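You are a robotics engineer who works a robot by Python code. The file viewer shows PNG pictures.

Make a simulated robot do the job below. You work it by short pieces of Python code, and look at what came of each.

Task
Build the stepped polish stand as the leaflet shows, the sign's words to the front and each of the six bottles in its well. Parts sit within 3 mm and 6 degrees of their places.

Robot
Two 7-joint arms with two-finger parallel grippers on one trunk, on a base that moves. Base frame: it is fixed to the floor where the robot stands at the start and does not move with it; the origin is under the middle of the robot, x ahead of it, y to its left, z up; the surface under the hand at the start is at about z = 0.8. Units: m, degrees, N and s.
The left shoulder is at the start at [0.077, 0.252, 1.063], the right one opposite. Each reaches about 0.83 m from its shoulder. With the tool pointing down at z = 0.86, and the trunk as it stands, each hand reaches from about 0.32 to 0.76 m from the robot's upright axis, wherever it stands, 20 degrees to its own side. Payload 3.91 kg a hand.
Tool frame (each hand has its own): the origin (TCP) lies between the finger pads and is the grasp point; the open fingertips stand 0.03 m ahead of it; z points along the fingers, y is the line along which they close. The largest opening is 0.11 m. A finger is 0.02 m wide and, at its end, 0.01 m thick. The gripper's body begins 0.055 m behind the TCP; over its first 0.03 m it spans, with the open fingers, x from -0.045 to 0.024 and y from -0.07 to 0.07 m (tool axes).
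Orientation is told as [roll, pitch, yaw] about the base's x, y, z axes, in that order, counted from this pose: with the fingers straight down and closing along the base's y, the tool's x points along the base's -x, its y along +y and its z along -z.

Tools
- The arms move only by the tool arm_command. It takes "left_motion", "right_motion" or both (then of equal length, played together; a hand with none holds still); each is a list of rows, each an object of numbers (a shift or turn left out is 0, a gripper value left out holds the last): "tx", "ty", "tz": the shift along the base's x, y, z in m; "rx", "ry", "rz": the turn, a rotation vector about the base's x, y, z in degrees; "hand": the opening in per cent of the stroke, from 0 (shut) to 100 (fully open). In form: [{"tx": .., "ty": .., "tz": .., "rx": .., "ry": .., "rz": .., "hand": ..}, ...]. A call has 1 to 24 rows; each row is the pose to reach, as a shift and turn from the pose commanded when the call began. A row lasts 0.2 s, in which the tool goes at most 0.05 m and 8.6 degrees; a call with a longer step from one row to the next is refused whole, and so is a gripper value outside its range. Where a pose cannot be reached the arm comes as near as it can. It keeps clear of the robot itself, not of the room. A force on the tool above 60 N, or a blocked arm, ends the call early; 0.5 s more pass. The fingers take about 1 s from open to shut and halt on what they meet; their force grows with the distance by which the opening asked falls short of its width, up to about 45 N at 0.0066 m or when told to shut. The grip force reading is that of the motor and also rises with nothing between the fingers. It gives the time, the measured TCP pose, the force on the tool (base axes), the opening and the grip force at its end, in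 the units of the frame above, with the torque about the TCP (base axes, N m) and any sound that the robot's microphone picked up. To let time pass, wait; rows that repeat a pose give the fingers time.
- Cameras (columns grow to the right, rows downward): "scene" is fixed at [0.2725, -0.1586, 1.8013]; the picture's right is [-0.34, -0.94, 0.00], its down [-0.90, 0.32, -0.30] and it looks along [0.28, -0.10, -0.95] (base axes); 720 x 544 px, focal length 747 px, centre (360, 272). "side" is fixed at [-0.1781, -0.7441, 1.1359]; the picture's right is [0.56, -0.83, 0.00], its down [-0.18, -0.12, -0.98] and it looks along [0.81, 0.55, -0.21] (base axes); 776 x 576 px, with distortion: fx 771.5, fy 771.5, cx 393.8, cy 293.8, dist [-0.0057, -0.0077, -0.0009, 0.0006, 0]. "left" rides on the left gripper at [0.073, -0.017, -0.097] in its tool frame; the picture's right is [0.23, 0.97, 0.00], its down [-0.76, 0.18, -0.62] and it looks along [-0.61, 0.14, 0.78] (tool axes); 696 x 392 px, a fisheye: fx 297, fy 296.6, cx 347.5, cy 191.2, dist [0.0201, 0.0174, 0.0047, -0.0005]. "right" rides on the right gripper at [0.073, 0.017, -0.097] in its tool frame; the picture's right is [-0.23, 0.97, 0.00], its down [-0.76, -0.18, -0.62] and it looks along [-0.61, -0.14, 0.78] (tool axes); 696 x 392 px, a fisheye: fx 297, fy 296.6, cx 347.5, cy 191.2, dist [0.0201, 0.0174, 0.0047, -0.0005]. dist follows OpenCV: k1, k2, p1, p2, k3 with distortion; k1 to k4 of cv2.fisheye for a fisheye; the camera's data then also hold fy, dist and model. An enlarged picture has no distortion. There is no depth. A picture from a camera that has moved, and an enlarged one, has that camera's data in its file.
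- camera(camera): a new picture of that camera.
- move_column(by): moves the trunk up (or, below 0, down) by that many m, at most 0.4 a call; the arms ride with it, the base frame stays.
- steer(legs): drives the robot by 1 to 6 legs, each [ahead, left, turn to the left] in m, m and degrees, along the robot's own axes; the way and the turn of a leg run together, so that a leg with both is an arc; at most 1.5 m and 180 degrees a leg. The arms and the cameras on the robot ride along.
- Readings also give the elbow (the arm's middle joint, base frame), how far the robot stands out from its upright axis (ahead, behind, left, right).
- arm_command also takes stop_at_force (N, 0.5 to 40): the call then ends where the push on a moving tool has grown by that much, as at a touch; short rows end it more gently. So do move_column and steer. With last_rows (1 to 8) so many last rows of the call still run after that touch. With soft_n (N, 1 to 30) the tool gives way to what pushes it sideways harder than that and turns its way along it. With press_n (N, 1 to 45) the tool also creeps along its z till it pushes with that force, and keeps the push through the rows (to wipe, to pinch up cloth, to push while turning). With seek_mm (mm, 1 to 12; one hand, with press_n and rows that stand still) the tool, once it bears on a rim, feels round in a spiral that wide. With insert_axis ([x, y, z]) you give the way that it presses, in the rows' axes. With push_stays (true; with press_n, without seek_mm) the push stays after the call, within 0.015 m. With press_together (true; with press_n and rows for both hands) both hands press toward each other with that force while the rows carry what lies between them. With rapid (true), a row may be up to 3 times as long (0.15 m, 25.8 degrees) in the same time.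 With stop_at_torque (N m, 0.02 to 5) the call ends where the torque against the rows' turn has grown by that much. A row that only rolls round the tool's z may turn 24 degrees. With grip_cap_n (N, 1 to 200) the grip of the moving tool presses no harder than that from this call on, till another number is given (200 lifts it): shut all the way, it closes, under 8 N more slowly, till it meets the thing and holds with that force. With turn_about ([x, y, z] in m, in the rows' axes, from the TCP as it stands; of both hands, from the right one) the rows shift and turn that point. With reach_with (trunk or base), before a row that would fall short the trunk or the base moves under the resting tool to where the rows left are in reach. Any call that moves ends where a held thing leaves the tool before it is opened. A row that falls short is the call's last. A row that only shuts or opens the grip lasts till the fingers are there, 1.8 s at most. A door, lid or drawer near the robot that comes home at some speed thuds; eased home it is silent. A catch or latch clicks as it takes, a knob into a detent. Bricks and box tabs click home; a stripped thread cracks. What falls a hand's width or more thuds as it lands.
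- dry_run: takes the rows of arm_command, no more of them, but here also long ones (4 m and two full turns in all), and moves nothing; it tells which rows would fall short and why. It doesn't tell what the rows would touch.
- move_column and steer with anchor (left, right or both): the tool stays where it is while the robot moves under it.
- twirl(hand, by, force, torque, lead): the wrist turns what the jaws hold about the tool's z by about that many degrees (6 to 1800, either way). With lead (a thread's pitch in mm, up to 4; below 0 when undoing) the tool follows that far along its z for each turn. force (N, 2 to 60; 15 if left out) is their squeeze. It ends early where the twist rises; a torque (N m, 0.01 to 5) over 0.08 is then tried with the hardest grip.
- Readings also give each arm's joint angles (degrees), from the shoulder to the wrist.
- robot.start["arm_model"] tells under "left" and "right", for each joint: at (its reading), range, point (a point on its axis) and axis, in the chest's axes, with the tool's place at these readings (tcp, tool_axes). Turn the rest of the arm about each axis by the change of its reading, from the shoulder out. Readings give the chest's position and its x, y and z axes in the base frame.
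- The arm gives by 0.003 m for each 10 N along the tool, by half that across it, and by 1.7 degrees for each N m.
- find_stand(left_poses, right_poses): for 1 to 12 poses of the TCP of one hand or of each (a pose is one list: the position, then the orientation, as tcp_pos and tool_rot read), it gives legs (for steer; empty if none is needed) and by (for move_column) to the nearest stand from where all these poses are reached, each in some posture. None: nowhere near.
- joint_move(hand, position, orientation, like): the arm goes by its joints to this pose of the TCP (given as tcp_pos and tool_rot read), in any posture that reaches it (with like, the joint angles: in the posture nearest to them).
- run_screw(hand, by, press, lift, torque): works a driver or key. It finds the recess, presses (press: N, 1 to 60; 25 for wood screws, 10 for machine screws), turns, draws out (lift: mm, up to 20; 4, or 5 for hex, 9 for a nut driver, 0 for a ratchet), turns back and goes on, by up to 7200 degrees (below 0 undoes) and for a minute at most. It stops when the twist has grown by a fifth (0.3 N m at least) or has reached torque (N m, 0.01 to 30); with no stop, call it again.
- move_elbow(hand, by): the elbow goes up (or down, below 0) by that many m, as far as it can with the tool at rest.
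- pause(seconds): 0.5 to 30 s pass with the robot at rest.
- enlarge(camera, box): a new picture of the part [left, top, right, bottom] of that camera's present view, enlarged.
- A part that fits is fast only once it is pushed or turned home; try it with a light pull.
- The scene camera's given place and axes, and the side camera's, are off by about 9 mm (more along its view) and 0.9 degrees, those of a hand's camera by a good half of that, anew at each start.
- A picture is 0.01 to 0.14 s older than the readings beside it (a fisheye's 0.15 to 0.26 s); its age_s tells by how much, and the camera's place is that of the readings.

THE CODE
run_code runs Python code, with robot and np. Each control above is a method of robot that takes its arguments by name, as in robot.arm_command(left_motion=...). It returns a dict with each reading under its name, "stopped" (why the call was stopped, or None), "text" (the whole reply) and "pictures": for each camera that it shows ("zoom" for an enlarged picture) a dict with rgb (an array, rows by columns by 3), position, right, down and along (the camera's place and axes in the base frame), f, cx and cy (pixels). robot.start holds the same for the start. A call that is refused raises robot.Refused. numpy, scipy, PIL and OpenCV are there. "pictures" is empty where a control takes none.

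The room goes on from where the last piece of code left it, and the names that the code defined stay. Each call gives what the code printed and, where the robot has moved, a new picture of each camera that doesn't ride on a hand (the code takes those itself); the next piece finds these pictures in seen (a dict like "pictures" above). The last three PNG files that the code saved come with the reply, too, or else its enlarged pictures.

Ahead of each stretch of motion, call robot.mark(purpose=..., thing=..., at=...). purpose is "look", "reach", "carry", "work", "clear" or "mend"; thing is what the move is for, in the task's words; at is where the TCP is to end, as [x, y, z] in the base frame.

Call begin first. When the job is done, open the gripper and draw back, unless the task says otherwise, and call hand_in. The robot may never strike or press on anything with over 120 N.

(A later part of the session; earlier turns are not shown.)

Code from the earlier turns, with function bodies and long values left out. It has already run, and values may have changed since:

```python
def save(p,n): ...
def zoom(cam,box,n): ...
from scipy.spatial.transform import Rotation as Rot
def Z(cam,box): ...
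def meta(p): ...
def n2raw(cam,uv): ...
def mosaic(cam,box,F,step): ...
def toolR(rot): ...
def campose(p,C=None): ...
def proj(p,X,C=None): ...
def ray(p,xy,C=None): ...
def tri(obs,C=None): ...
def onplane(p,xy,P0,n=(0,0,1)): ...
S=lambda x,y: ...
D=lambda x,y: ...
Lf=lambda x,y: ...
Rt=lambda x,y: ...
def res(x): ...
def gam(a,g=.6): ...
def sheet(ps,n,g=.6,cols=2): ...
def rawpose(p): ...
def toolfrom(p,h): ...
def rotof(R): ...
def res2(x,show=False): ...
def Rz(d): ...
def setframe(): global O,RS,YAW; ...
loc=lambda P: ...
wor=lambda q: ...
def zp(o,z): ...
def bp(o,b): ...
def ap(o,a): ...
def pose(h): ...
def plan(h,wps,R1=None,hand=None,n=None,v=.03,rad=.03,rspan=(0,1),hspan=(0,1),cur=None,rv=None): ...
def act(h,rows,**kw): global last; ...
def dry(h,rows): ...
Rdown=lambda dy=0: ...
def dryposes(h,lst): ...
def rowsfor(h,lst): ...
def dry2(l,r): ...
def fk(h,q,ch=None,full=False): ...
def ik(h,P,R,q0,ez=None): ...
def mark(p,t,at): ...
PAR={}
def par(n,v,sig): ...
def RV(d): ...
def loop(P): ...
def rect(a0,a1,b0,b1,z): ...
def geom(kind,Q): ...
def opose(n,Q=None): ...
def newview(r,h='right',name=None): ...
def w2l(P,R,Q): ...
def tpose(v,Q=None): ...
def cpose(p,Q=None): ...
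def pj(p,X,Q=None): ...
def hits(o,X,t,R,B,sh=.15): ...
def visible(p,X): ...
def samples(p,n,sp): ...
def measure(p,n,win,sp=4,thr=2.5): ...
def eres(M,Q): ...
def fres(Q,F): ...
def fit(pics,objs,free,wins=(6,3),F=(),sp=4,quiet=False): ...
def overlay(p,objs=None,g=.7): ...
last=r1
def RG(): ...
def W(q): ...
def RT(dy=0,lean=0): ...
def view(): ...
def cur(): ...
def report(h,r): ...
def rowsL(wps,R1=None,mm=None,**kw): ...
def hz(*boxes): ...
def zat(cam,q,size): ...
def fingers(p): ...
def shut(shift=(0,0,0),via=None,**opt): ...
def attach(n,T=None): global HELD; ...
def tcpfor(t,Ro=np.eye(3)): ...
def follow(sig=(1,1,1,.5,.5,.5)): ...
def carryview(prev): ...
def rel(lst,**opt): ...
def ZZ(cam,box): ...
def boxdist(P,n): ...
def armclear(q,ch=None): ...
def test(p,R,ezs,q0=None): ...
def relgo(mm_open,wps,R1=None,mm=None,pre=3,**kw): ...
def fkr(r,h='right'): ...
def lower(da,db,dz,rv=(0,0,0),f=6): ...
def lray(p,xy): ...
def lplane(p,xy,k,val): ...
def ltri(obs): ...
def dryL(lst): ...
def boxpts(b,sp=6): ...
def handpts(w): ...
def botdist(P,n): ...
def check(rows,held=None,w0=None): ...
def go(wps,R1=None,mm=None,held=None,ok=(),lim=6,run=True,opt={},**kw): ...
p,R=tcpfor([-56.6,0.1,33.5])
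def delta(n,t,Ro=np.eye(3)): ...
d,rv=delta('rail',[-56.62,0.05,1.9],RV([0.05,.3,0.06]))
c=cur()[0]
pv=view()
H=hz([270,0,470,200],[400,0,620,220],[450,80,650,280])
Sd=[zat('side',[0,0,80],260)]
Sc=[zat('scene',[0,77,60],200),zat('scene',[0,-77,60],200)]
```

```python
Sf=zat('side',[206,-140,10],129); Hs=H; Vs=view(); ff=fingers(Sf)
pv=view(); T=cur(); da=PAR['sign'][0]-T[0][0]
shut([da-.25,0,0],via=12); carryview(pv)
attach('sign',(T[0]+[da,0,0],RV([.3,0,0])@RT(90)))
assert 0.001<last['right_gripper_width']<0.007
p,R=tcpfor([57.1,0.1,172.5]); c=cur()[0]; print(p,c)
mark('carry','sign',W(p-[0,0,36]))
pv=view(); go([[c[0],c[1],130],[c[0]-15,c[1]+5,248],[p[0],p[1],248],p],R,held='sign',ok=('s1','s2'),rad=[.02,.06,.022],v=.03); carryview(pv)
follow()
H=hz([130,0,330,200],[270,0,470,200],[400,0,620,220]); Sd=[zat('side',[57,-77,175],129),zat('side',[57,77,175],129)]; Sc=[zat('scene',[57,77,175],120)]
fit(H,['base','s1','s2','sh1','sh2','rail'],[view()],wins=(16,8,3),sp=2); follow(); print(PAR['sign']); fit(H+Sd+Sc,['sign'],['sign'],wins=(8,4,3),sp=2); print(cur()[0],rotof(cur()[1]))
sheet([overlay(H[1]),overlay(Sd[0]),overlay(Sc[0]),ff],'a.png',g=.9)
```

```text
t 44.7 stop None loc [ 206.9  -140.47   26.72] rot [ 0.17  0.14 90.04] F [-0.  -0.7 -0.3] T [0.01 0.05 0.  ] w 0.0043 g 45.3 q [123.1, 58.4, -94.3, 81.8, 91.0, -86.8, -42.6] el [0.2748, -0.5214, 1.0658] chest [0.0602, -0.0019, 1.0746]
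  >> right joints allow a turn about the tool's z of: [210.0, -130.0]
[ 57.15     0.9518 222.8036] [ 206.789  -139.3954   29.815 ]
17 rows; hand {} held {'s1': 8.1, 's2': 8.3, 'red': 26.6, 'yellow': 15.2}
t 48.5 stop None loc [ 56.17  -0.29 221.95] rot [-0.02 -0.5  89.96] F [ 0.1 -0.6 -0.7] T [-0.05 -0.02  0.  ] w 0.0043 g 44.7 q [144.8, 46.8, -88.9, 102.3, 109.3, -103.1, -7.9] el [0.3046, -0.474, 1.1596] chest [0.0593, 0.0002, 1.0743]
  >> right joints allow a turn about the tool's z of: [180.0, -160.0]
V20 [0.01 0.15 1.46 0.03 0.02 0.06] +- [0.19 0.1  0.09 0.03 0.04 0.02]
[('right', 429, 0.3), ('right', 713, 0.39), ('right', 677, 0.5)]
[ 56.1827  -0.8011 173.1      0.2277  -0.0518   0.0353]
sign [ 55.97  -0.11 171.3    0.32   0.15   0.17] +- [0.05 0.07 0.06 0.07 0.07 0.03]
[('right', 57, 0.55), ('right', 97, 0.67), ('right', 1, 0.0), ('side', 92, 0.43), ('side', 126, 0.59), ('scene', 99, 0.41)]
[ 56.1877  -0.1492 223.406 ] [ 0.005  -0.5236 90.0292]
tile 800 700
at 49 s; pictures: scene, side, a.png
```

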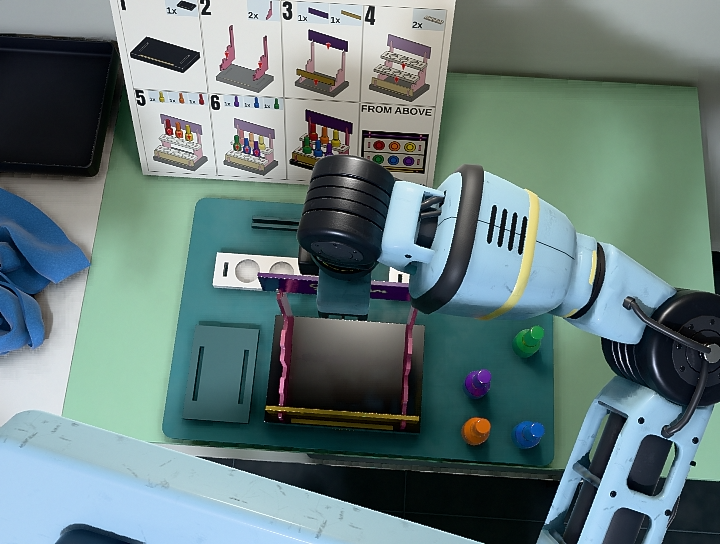

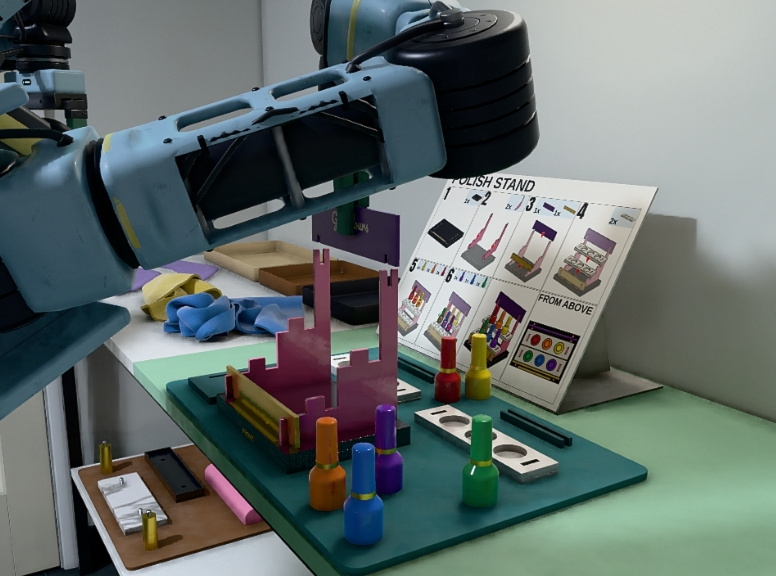

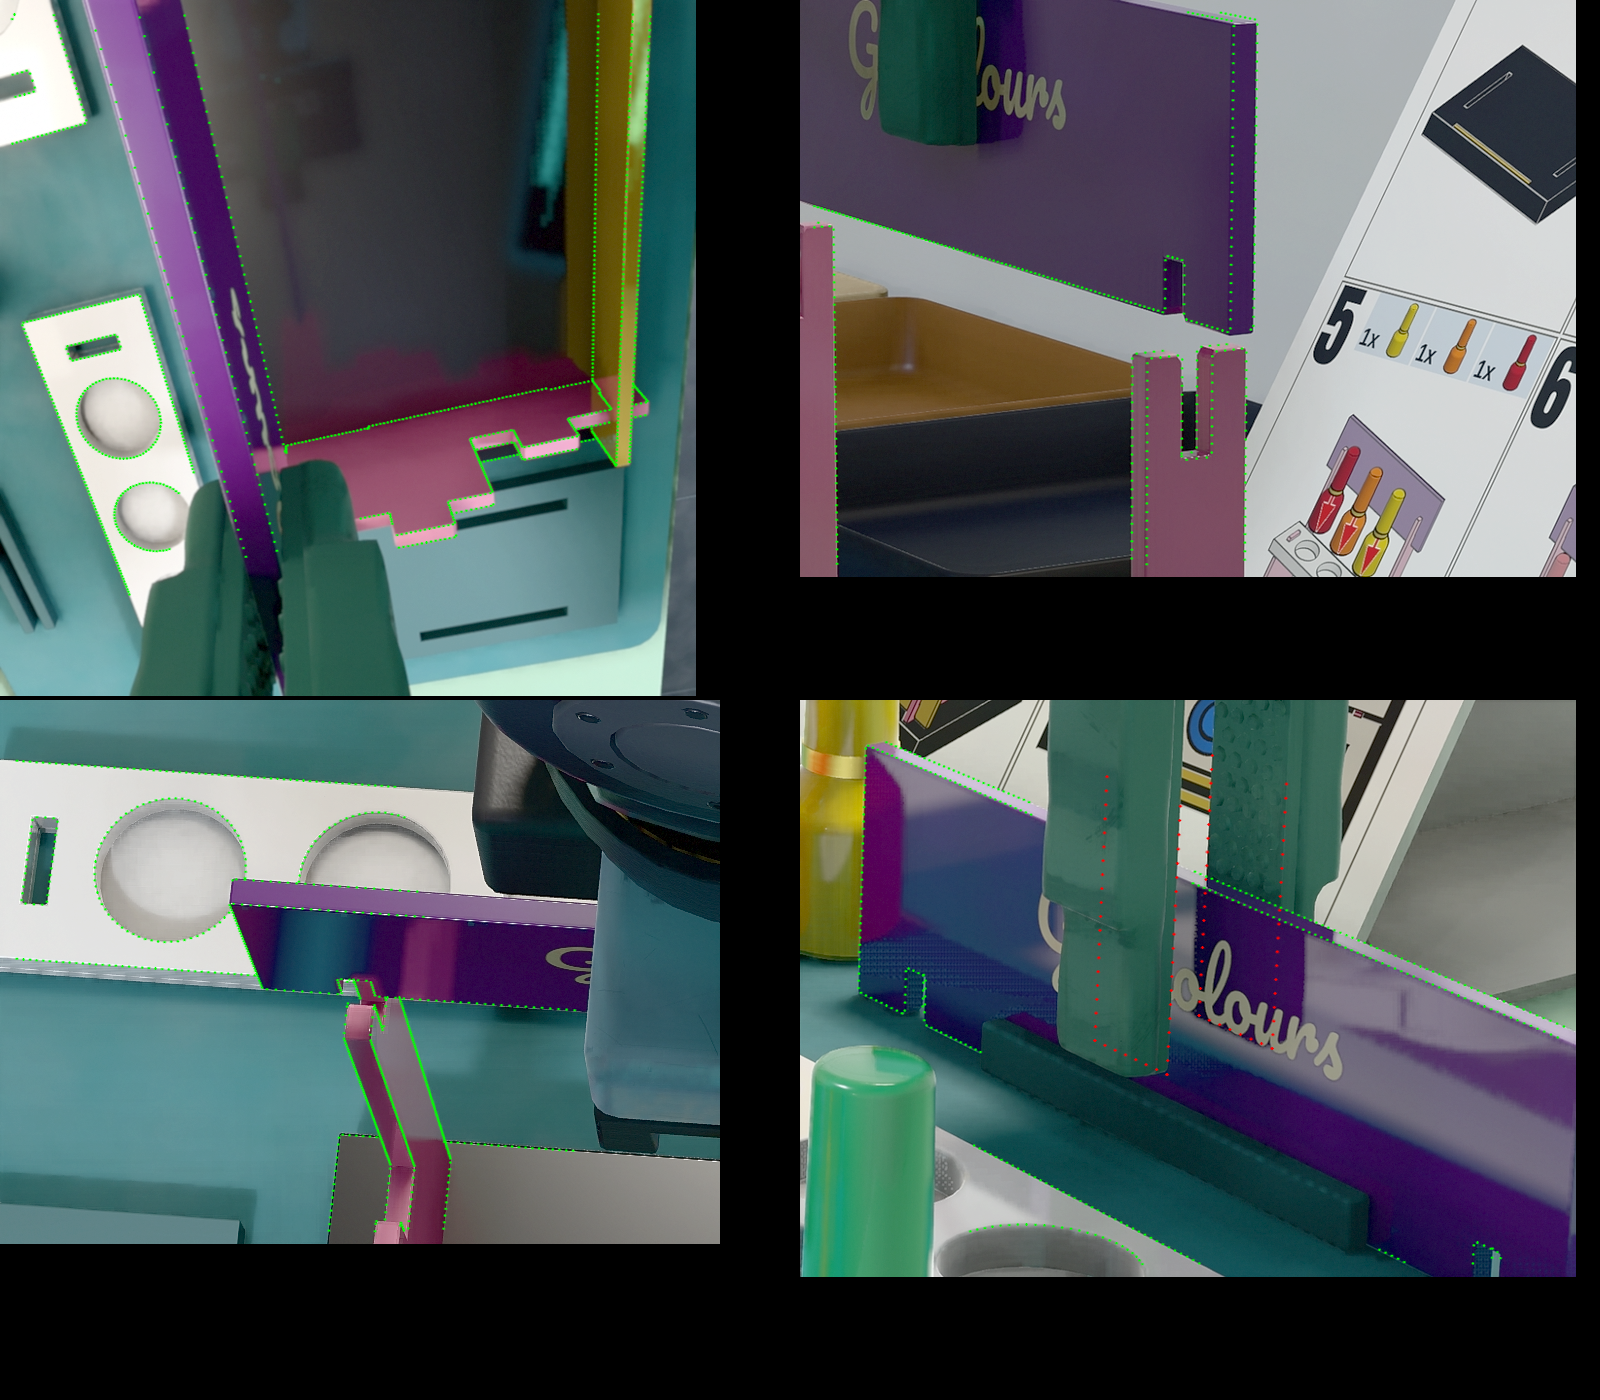

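```python
par('Dsign',PAR['Dsign'],[.3,.2,1,.1,.3,.5])
fit(H+Sd+Sc,['sign'],['sign','Dsign'],wins=(6,4,3),sp=2)
fit(H+Sd+Sc,['s1','s2'],['s1','s2'],wins=(3,),sp=2)
def pt(n,q): t,R=opose(n); return t+R@np.array(q,float)
nc=(PAR['Dside'][10]+PAR['Dside'][11])/2
n1,n2=pt('s1',[nc,0,155]),pt('s2',[nc,0,155]); print(n1,n2,pt('sign',[0,-76.8,0]),pt('sign',[0,76.8,0]))
m=(n1+n2)/2
d,rv=delta('sign',[m[0],m[1],137.2],RV([0.05,.1,np.degrees((n1[0]-n2[0])/153.6)])); print(d,rv)
assert np.abs(d[:2]).max()<2
lower(d[0]-.1,d[1],-d[2],rv,f=4)
follow()
H=hz([130,0,330,200],[270,0,470,200],[400,0,620,220]); Sd=[zat('side',[57,-77,150],129),zat('side',[57,77,150],129)]; Sc=[zat('scene',[57,77,160],120)]
fit(H,['base','s1','s2','sh1','sh2','rail'],[view()],wins=(16,8,3),sp=2); follow(); print(PAR['sign']); fit(H+Sd+Sc,['sign'],['sign'],wins=(8,4,3),sp=2); print(cur()[0],rotof(cur()[1]))
sheet([overlay(Sd[0]),overlay(Sc[0])],'a.png',g=.9)
```

```text
sign [ 55.95  -0.   171.11   0.57   0.19   0.21] +- [0.05 0.07 0.04 0.04 0.07 0.03]
Dsign [  4.41 189.09  51.68  76.8    6.01   9.78] +- [0.05 0.13 0.07 0.07 0.17 0.16]
[('right', 58, 0.21), ('right', 97, 0.3), ('right', 1, 0.0), ('side', 130, 0.28), ('side', 174, 0.3), ('scene', 98, 0.44)]
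s1 [ -0.02 -76.51   0.4    0.04  -0.07   0.09] +- [0.57 0.08 0.23 0.06 0.22 0.07]
s2 [-0.49 76.87  0.3  -0.02  0.04  0.  ] +- [0.11 0.08 0.11 0.04 0.05 0.07]
[('right', 39, 0.32), ('right', 186, 0.37), ('right', 271, 0.39), ('side', 133, 0.42), ('side', 128, 0.51), ('scene', 211, 0.35)]
[ 57.0509 -76.5133 155.4742] [ 56.8703  76.9282 155.2655] [ 56.223  -76.7966 170.3501] [ 55.6683  76.7949 171.8682]
[  0.9351   0.6788 -33.911 ] [-0.516  -0.0899 -0.1401]
t 50.8 stop stopped in row 9 (right hand): the force on the tool changed by as much as was asked; the commanded pose now lies on the row's line, as far along as the tool got loc [ 58.57   0.4  204.12] rot [-0.02  0.13 90.  ] F [ 0.6 -0.5  0.1] T [ 0.01  0.   -0.01] w 0.0043 g 45.0 q [143.8, 47.0, -90.6, 103.2, 108.0, -101.4, -8.0] el [0.3098, -0.4757, 1.1562] chest [0.0591, 0.0002, 1.0748]
  >> right joints allow a turn about the tool's z of: [180.0, -160.0]
  >> stopped in row 9 (right hand): the force on the tool changed by as much as was asked; the commanded pose now lies on the row's line, as far along as the tool got
V21 [ 0.09  0.38  1.74  0.05 -0.    0.01] +- [0.17 0.11 0.08 0.03 0.04 0.02]
[('right', 404, 0.21), ('right', 692, 0.45), ('right', 648, 0.5)]
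[ 58.4352   0.3753 153.5564  -0.0429   0.1642   0.1865]
sign [ 58.42  -0.09 154.68  -0.01   0.07   0.16] +- [0.05 0.07 0.04 0.05 0.06 0.03]
[('right', 58, 0.49), ('right', 99, 0.32), ('right', 1, 0.0), ('side', 102, 0.36), ('side', 154, 0.32), ('scene', 93, 0.34)]
[ 58.6551   0.7826 205.8505] [-0.0213  0.0852 90.0089]
tile 800 600
at 51 s; pictures: scene, side, a.png
```

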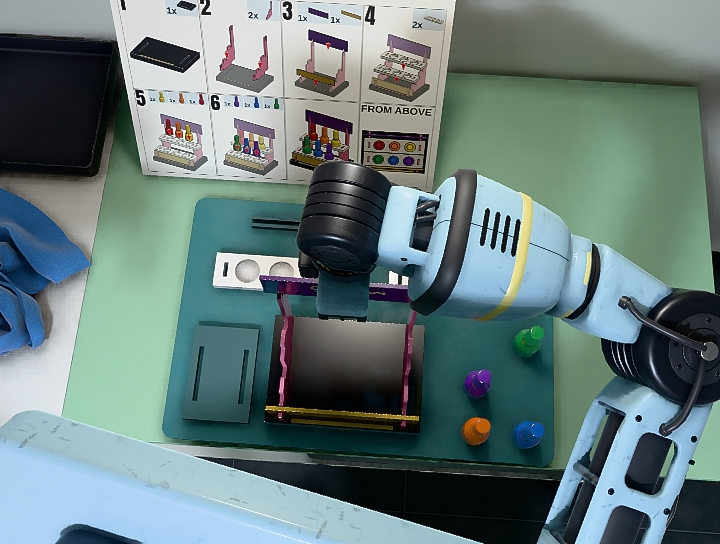

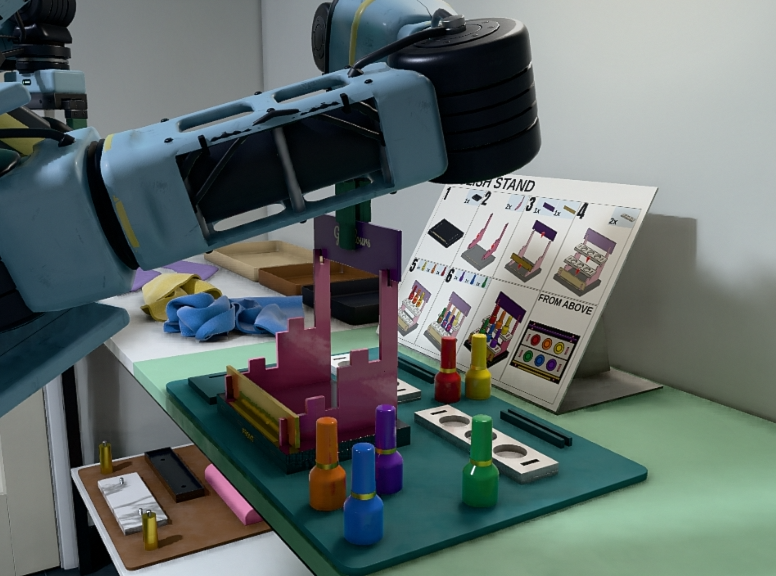

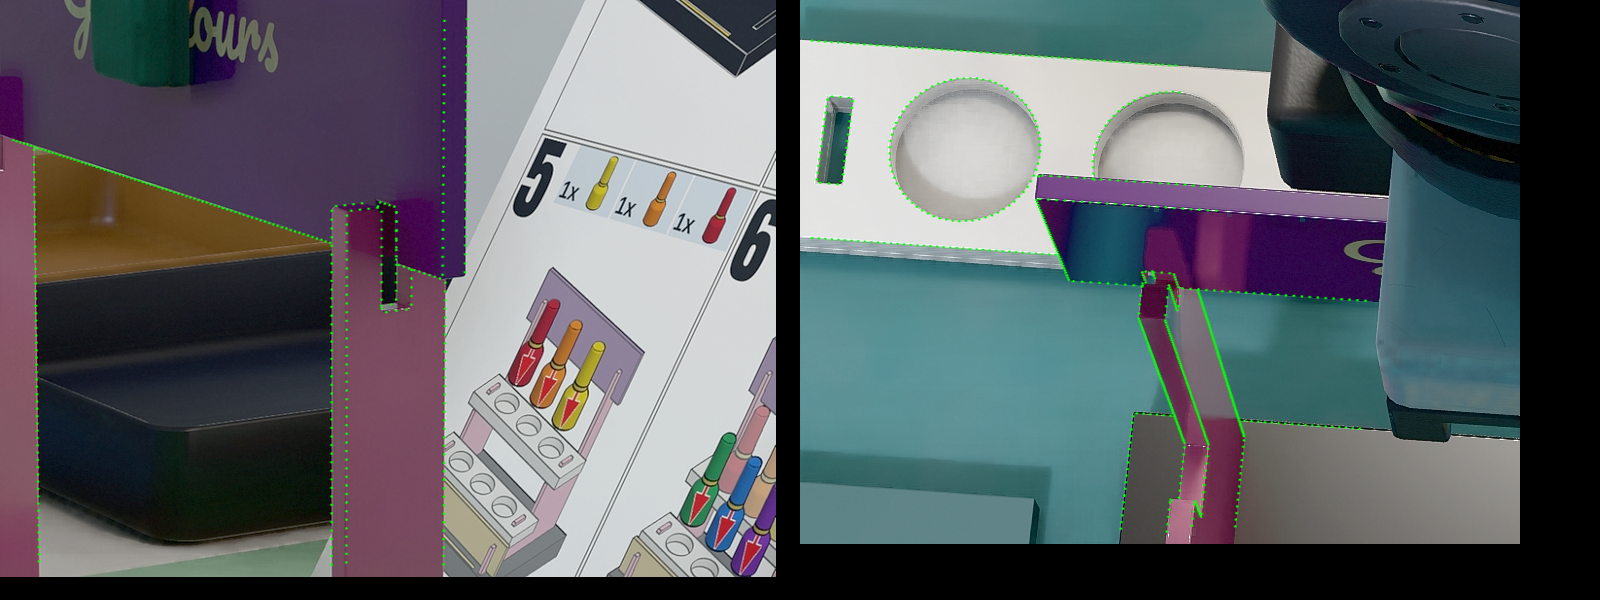

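```python
def seesign(z):
    global H,Sd,Sc
    follow(); H=hz([130,0,330,200],[270,0,470,200],[400,0,620,220]); Sd=[zat('side',[57,-77,z],129),zat('side',[57,77,z],129)]; Sc=[zat('scene',[57,77,160],120)]
    fit(H,['base','s1','s2','sh1','sh2','rail'],[view()],wins=(12,6,3),sp=2,quiet=True); follow(); fit(H+Sd+Sc,['sign','s1','s2'],['sign','s1','s2'],wins=(8,4,3),sp=2); print(cur()[0],rotof(cur()[1]))
    print(pt('s1',[nc,0,155]),pt('s2',[nc,0,155]),pt('sign',[0,-76.8,0]),pt('sign',[0,76.8,0]))
attach('sign')
rel([[-.7,.1,.4],[-1.3,.2,.2]])
seesign(150)
```

```text
t 51.5 stop None loc [ 56.85   0.78 204.2 ] rot [-0.    0.13 90.02] F [-0.4 -0.4 -0.4] T [-0.04  0.01 -0.01] w 0.0043 g 45.2 q [143.8, 47.0, -90.5, 103.5, 108.1, -101.4, -7.7] el [0.3098, -0.4757, 1.1562] chest [0.0592, 0.0002, 1.0748]
  >> right joints allow a turn about the tool's z of: [180.0, -160.0]
sign [ 56.92   0.54 154.87   0.13   0.08   0.35] +- [0.05 0.08 0.04 0.05 0.07 0.03]
s1 [ -0.08 -76.56   0.5    0.    -0.09   0.06] +- [0.33 0.1  0.22 0.07 0.14 0.09]
s2 [-0.46 76.85  0.52 -0.01  0.01  0.03] +- [0.11 0.09 0.15 0.05 0.06 0.08]
[('right', 86, 0.27), ('right', 266, 0.47), ('right', 275, 0.42), ('side', 247, 0.44), ('side', 323, 0.34), ('scene', 298, 0.38)]
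[ 57.2959   1.5277 206.4117] [-0.0538  0.0323 90.0291]
[ 56.9305 -76.5107 155.5962] [ 56.8337  76.905  155.5136] [ 57.3918 -76.256  154.6923] [ 56.4527  77.3407 155.0443]
at 52 s; pictures: scene, side, 263_zoom.png, 264_zoom.png, 265_zoom.png
```

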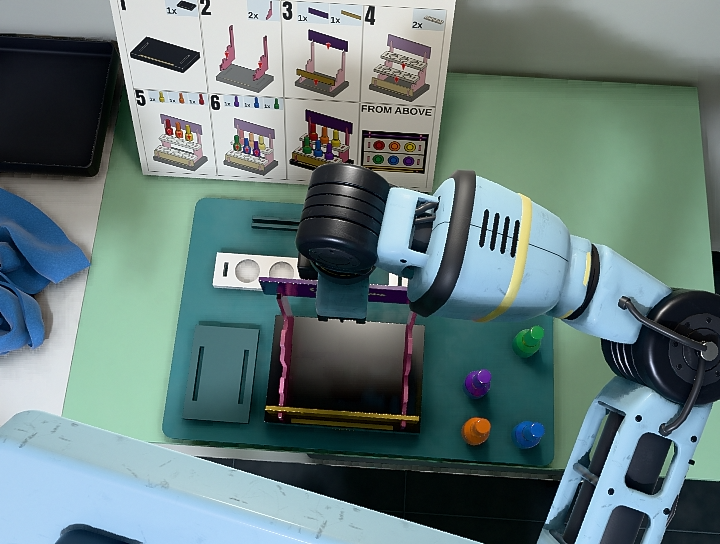

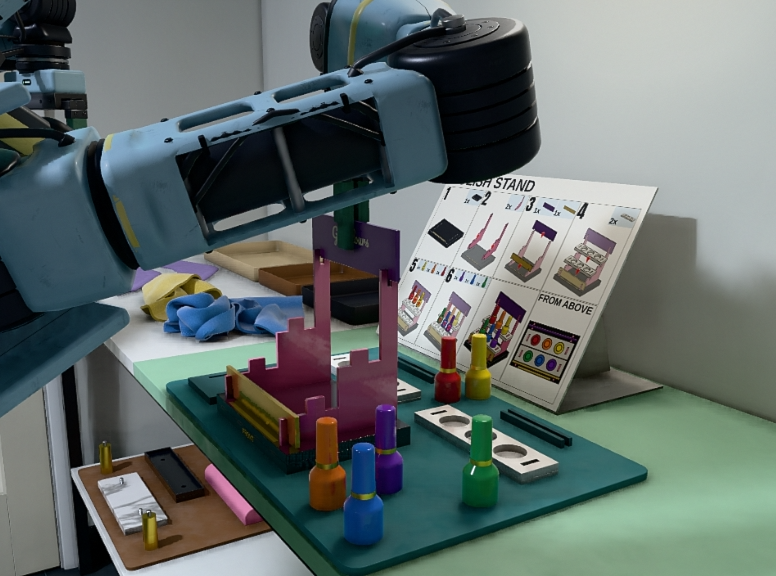

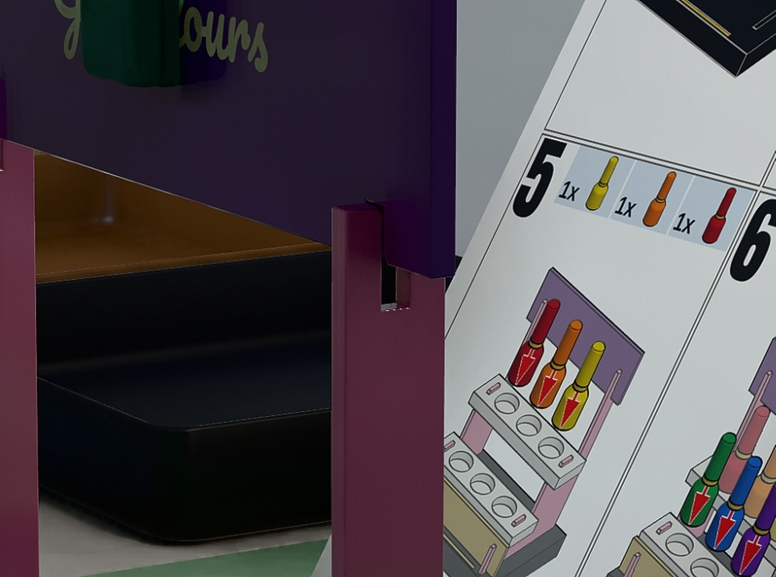

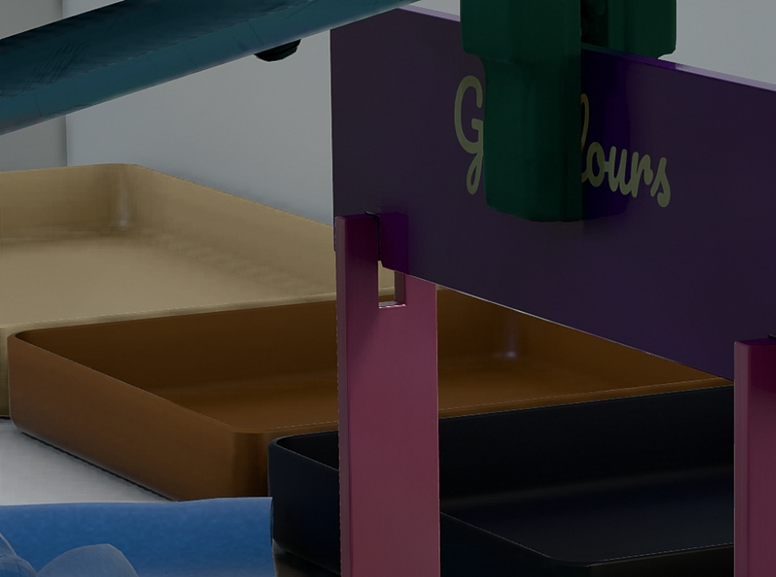

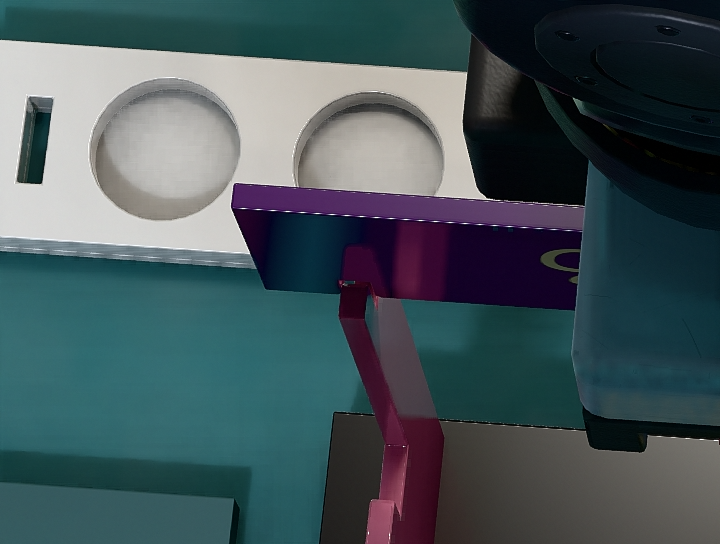

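```python
attach('sign')
lower(0,-.25,17.9,(0,0,-.2),f=5)
seesign(150)
sheet([overlay(Sd[0]),overlay(Sd[1])],'a.png',g=.9)
```

```text
t 53.3 stop None loc [ 57.81  -0.07 187.03] rot [-0.04  0.03 90.  ] F [-0.4  0.1  0.4] T [-0.03 -0.03  0.01] w 0.0043 g 44.9 q [142.0, 47.8, -90.9, 104.9, 106.5, -99.8, -7.5] el [0.3069, -0.4797, 1.1483] chest [0.0591, -0.0004, 1.0746]
  >> right joints allow a turn about the tool's z of: [180.0, -160.0]
sign [ 57.16  -0.3  136.86   0.     0.05   0.1 ] +- [0.05 0.07 0.03 0.03 0.06 0.03]
s1 [ -0.11 -76.64   0.45  -0.01   0.01   0.03] +- [0.38 0.15 0.3  0.11 0.16 0.14]
s2 [-0.45 76.9   0.62  0.02  0.04 -0.05] +- [0.11 0.1  0.17 0.05 0.07 0.09]
[('right', 81, 0.37), ('right', 277, 0.31), ('right', 277, 0.41), ('side', 322, 0.45), ('side', 325, 0.28), ('scene', 282, 0.28)]
[ 57.1998   0.5637 188.8493] [-0.0389  0.0959 90.0168]
[ 57.1678 -76.5883 155.4418] [ 56.9124  76.7994 155.5788] [ 57.2896 -77.1018 136.8548] [ 57.0308  76.4979 136.8637]
tile 800 600
at 53 s; pictures: scene, side, a.png
```

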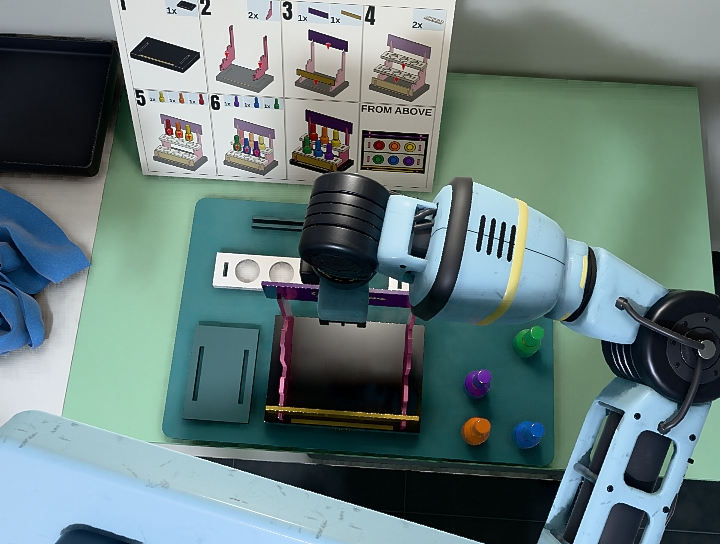

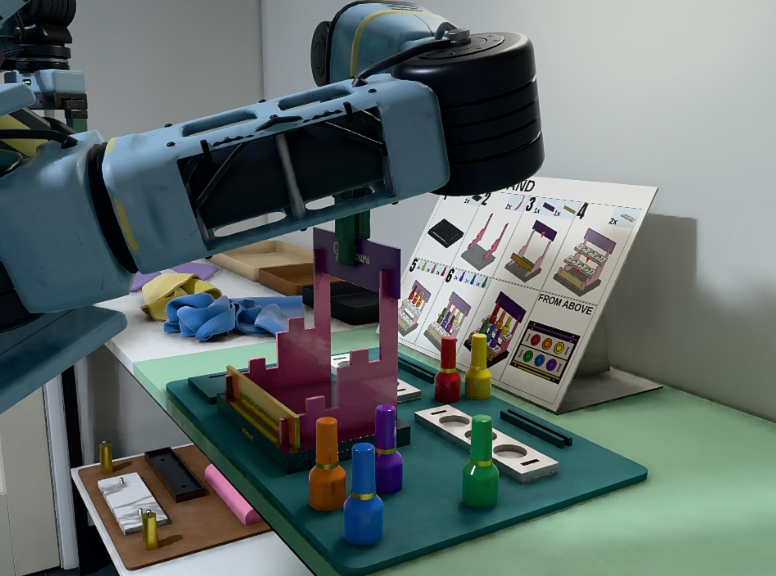

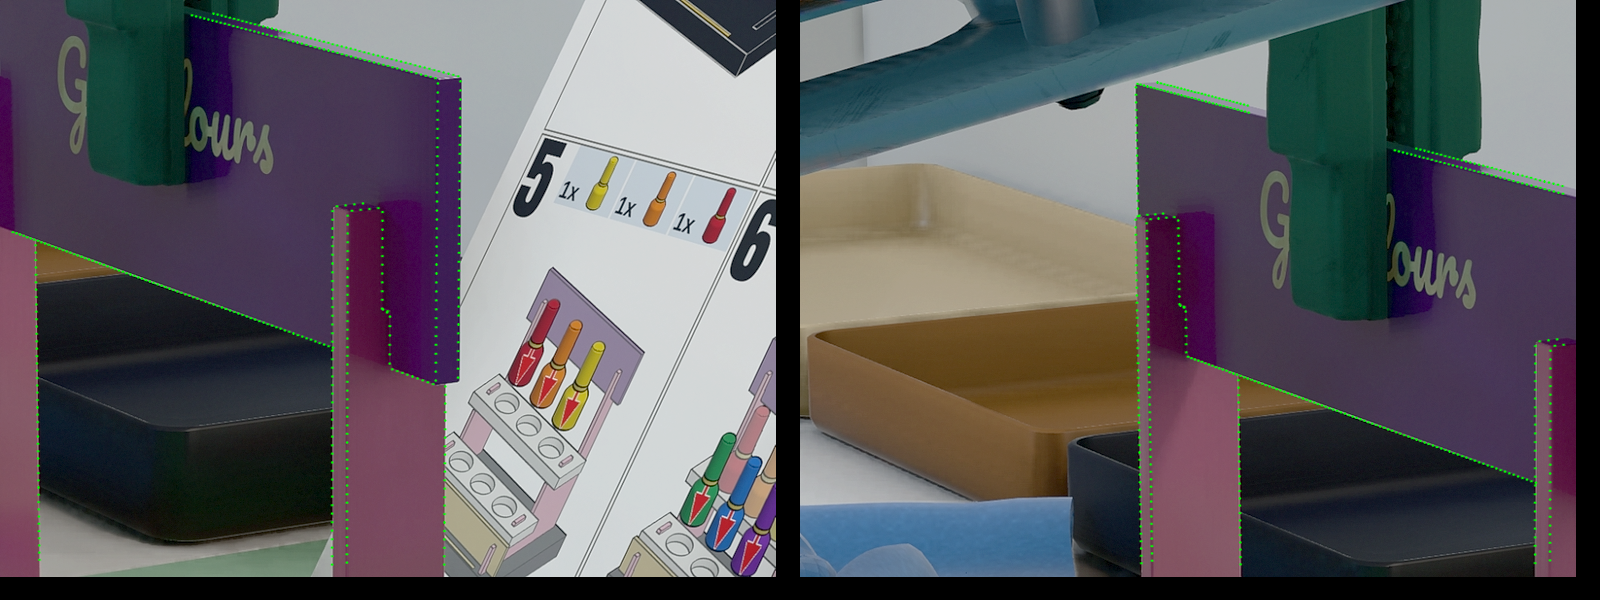

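```python
c=cur()[0]; pv=view()
mark('clear','sign',W(c+[0,0,50]))
rel([[0,0,0,24]])
mark('reach','upper shelf',W([131.9,-140.4,14.7]))
go([[c[0],c[1],255],[140,-150,245],[132.3,-140.4,110],[132.3,-140.4,27]],RT(180),mm=78,rad=[.028,.07,.03],rspan=(.14,.62),hspan=(.15,.7),v=.036); carryview(pv)
H=hz([130,0,330,200],[270,0,470,200],[400,0,620,220]); Sd=[zat('side',[132,-140,0],150)]
fit(H,['base','sh1','sh2','s1'],[view()],wins=(20,10,4,3),sp=2); print(cur()[0],rotof(cur()[1]))
sheet([fingers(H[0]),fingers(H[1]),fingers(Sd[0])],'a.png',g=.9)
```

```text
t 54.3 stop None loc [ 57.9    0.03 186.48] rot [-0.01  0.02 89.48] F [0.1 0.4 0. ] T [-0.01 -0.01  0.02] w 0.0239 g 0.1 q [142.0, 47.8, -91.0, 104.9, 106.5, -99.7, -7.0] el [0.3069, -0.4797, 1.1483] chest [0.0591, -0.0004, 1.0745]
  >> right joints allow a turn about the tool's z of: [180.0, -160.0]
Traceback (most recent call last):
  File "code40", line 6, in <module>
    go([[c[0],c[1],255],[140,-150,245],[132.3,-140.4,110],[132.3,-140.4,27]],RT(180),mm=78,rad=[.028,.07,.03],rspan=(.14,.62),hspan=(.15,.7),v=.036); carryview(pv)
    ~~^^^^^^^^^^^^^^^^^^^^^^^^^^^^^^^^^^^^^^^^^^^^^^^^^^^^^^^^^^^^^^^^^^^^^^^^^^^^^^^^^^^^^^^^^^^^^^^^^^^^^^^^^^^^^^^^^^^^^^^^^^^^^^^^^^^^^^^^^^^^^^
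  File "code31", line 32, in go
    rows=rowsL(wps,R1,mm,**kw); o,o2=check(rows,held)
  File "code21", line 16, in rowsL
    return plan('right',[W(w) for w in wps],None if R1 is None else RG()@R1,None if mm is None else mm/1.1,cur=(W(p),RG()@R),**kw)
  File "code14", line 36, in plan
    rows=mk(n); a,b=steps(rows); assert a<.05 and b<8.6,(a,b)
                                        ^^^^^^^^^^^^^^^
AssertionError: (np.float64(0.021816118810862362), np.float64(9.816257746496996))
at 54 s; pictures: scene, side
```

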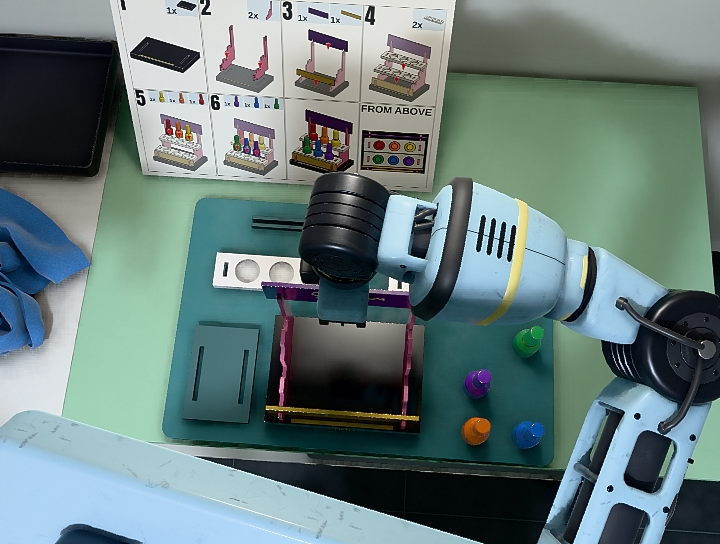

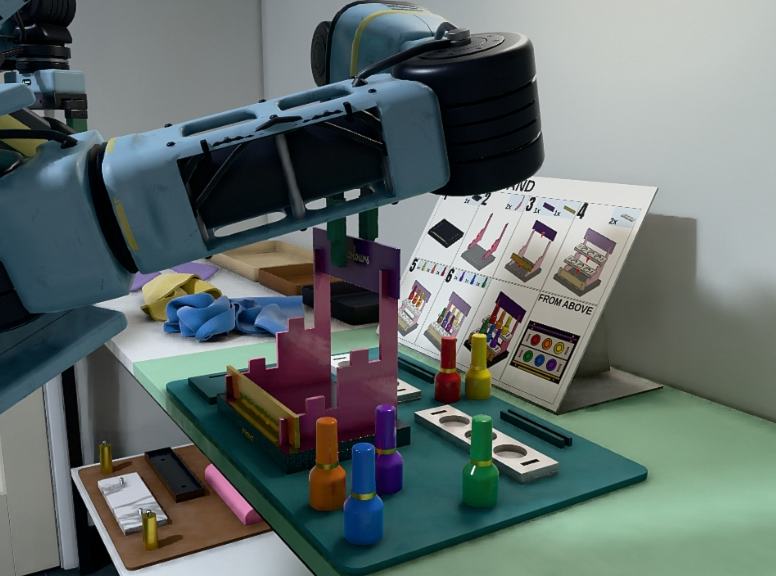

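```python
go([[c[0],c[1],255],[140,-150,245],[132.3,-140.4,110],[132.3,-140.4,27]],RT(179.5),mm=78,rad=[.028,.07,.03],rspan=(.13,.82),hspan=(.15,.7),v=.036); carryview(pv)
H=hz([130,0,330,200],[270,0,470,200],[400,0,620,220]); Sd=[zat('side',[132,-140,0],150)]
fit(H,['base','sh1','sh2','s1'],[view()],wins=(20,10,4,3),sp=2); print(cur()[0],rotof(cur()[1]))
sheet([fingers(H[0]),fingers(H[1]),fingers(Sd[0])],'a.png',g=.9)
```

```text
22 rows; hand {'s1': 22.9, 'sh2': 6.0, 'sign': 9.5} held {}
t 59.1 stop None loc [ 132.25 -140.24   24.26] rot [ -0.18  -0.29 179.5 ] F [ 0.2 -0.9  0. ] T [-0.01 -0.03  0.01] w 0.0778 g 0.1 q [121.4, 67.2, -92.3, 102.1, 89.4, -87.1, -120.5] el [0.2334, -0.548, 1.0589] chest [0.0591, -0.0004, 1.0745]
  >> right joints allow a turn about the tool's z of: [290.0, -50.0]
V25 [ 0.58  0.31  3.21  0.13 -0.05 -0.05] +- [0.06 0.07 0.08 0.04 0.07 0.03]
[('right', 199, 0.3), ('right', 205, 0.43), ('right', 129, 0.41)]
[ 132.8332 -139.9324   27.4715] [ -0.3063  -0.2494 179.4517]
tile 800 700
at 59 s; pictures: scene, side, a.png
```

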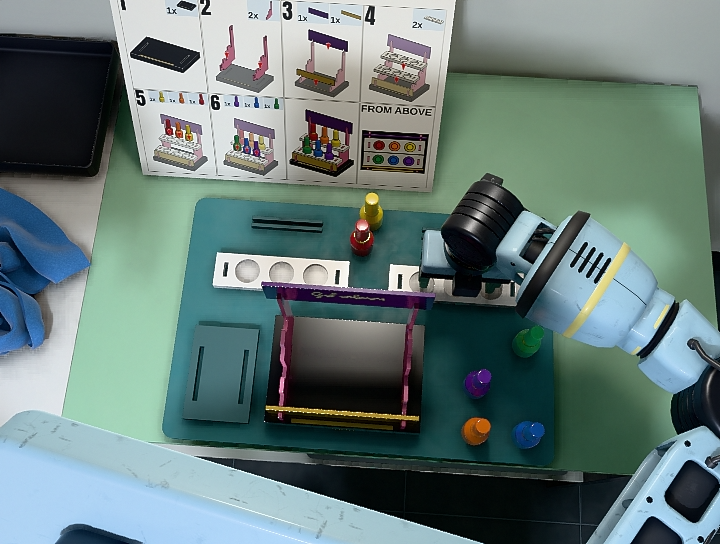

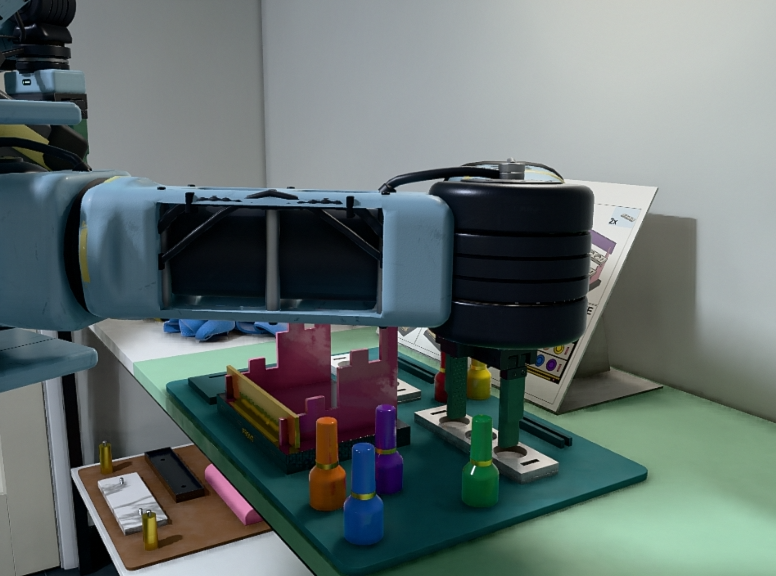

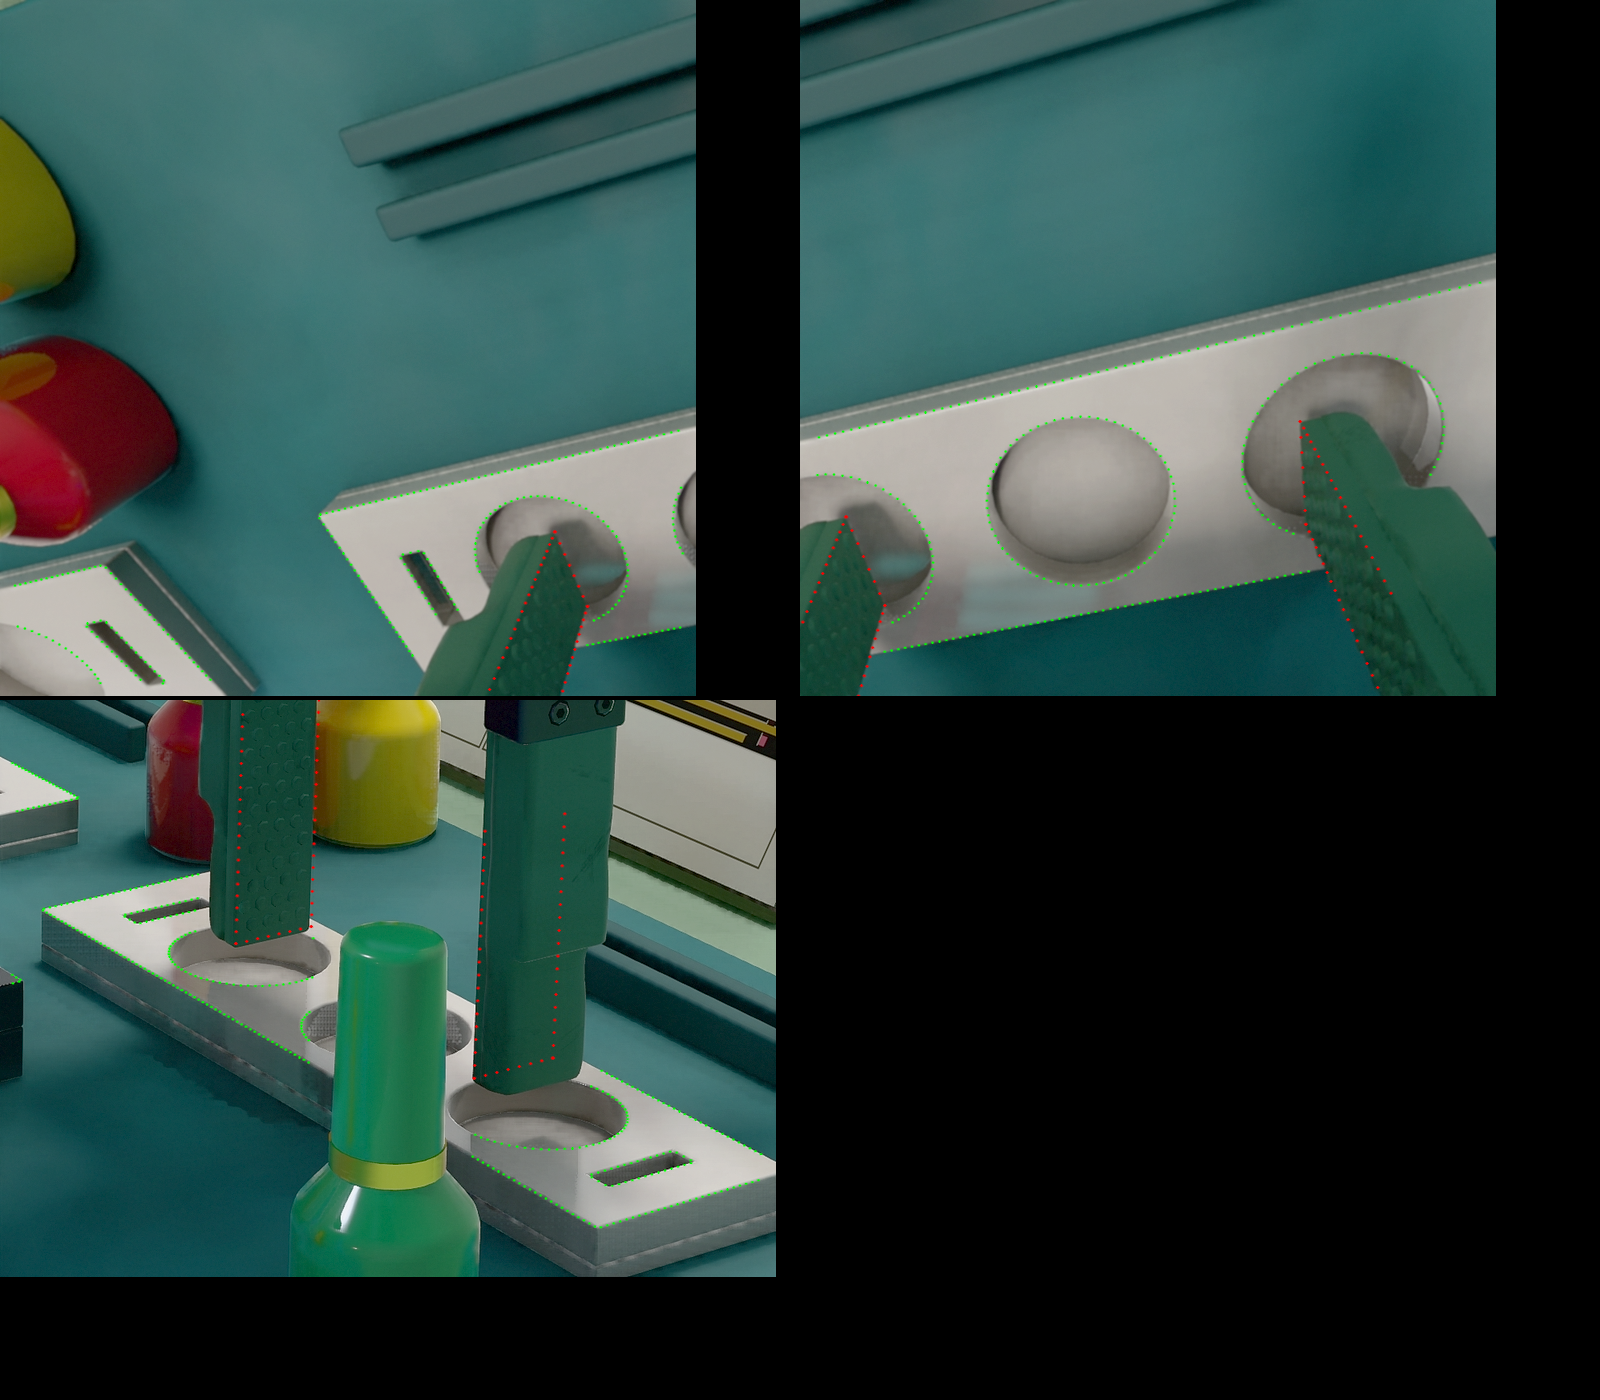

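```python
def dip(n):
    c,Rc=cur(); t=PAR[n][:3]+[0,0,35.6]; rv=Rot.from_matrix(RT(180)@Rc.T).as_rotvec(degrees=True); d=t-c; print(d,rv)
    lower(d[0]*.8,d[1]*.8,-d[2],rv*[.8,.8,1],f=5)
    pv=view(); shut(via=69,grip_cap_n=28); carryview(pv)
dip('sh2')
H=hz([130,0,330,200],[270,0,470,200],[400,0,620,220]); Sd=[zat('side',[132,-140,0],180)]; Sc=[zat('scene',[132,-100,0],160)]
par('sh2',PAR['sh2'],[1,1,1,.5,1,.5]); fit(Sd+Sc,['sh2'],['sh2'],wins=(6,3),sp=2)
fit(H,['sh1','sh2'],[view()],wins=(12,6,3),sp=2); print(cur()[0],rotof(cur()[1]))
sheet([fingers(H[1]),fingers(Sd[0])],'a.png',g=.9)
```

```text
[ -0.959   -0.4899 -12.9207] [-0.3074 -0.2479  0.5489]
t 60.8 stop None loc [ 130.83 -141.5    12.2 ] rot [  -0.28    0.3  -179.74] F [-0.7  0.4  0.2] T [-0.02 -0.05 -0.04] w 0.0778 g 0.1 q [121.9, 67.6, -95.0, 102.8, 88.6, -84.5, -120.9] el [0.2295, -0.5487, 1.0646] chest [0.0591, -0.0005, 1.0742]
  >> right joints allow a turn about the tool's z of: [290.0, -50.0]
t 62.1 stop None loc [ 132.15 -140.97   12.76] rot [  -0.24    0.33 -179.64] F [ 0.4 -0.2  0.6] T [-0.03 -0.    0.02] w 0.0646 g 25.9 q [121.9, 67.4, -94.9, 102.5, 88.6, -84.6, -121.1] el [0.2319, -0.5469, 1.0602] chest [0.0591, -0.0004, 1.0742]
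  >> right joints allow a turn about the tool's z of: [290.0, -50.0]
sh2 [ 131.82 -140.61  -21.04   -0.03    0.08    0.4 ] +- [0.08 0.09 0.06 0.04 0.13 0.07]
[('side', 254, 0.11), ('scene', 144, 0.45)]
V27 [-0.63  0.2   1.23  0.04 -0.01 -0.03] +- [0.05 0.06 0.07 0.04 0.07 0.03]
[('right', 164, 0.22), ('right', 179, 0.42), ('right', 127, 0.28)]
[ 131.5178 -140.775    13.9943] [  -0.2806    0.3465 -179.6667]
tile 800 700
at 62 s; pictures: scene, side, a.png
```

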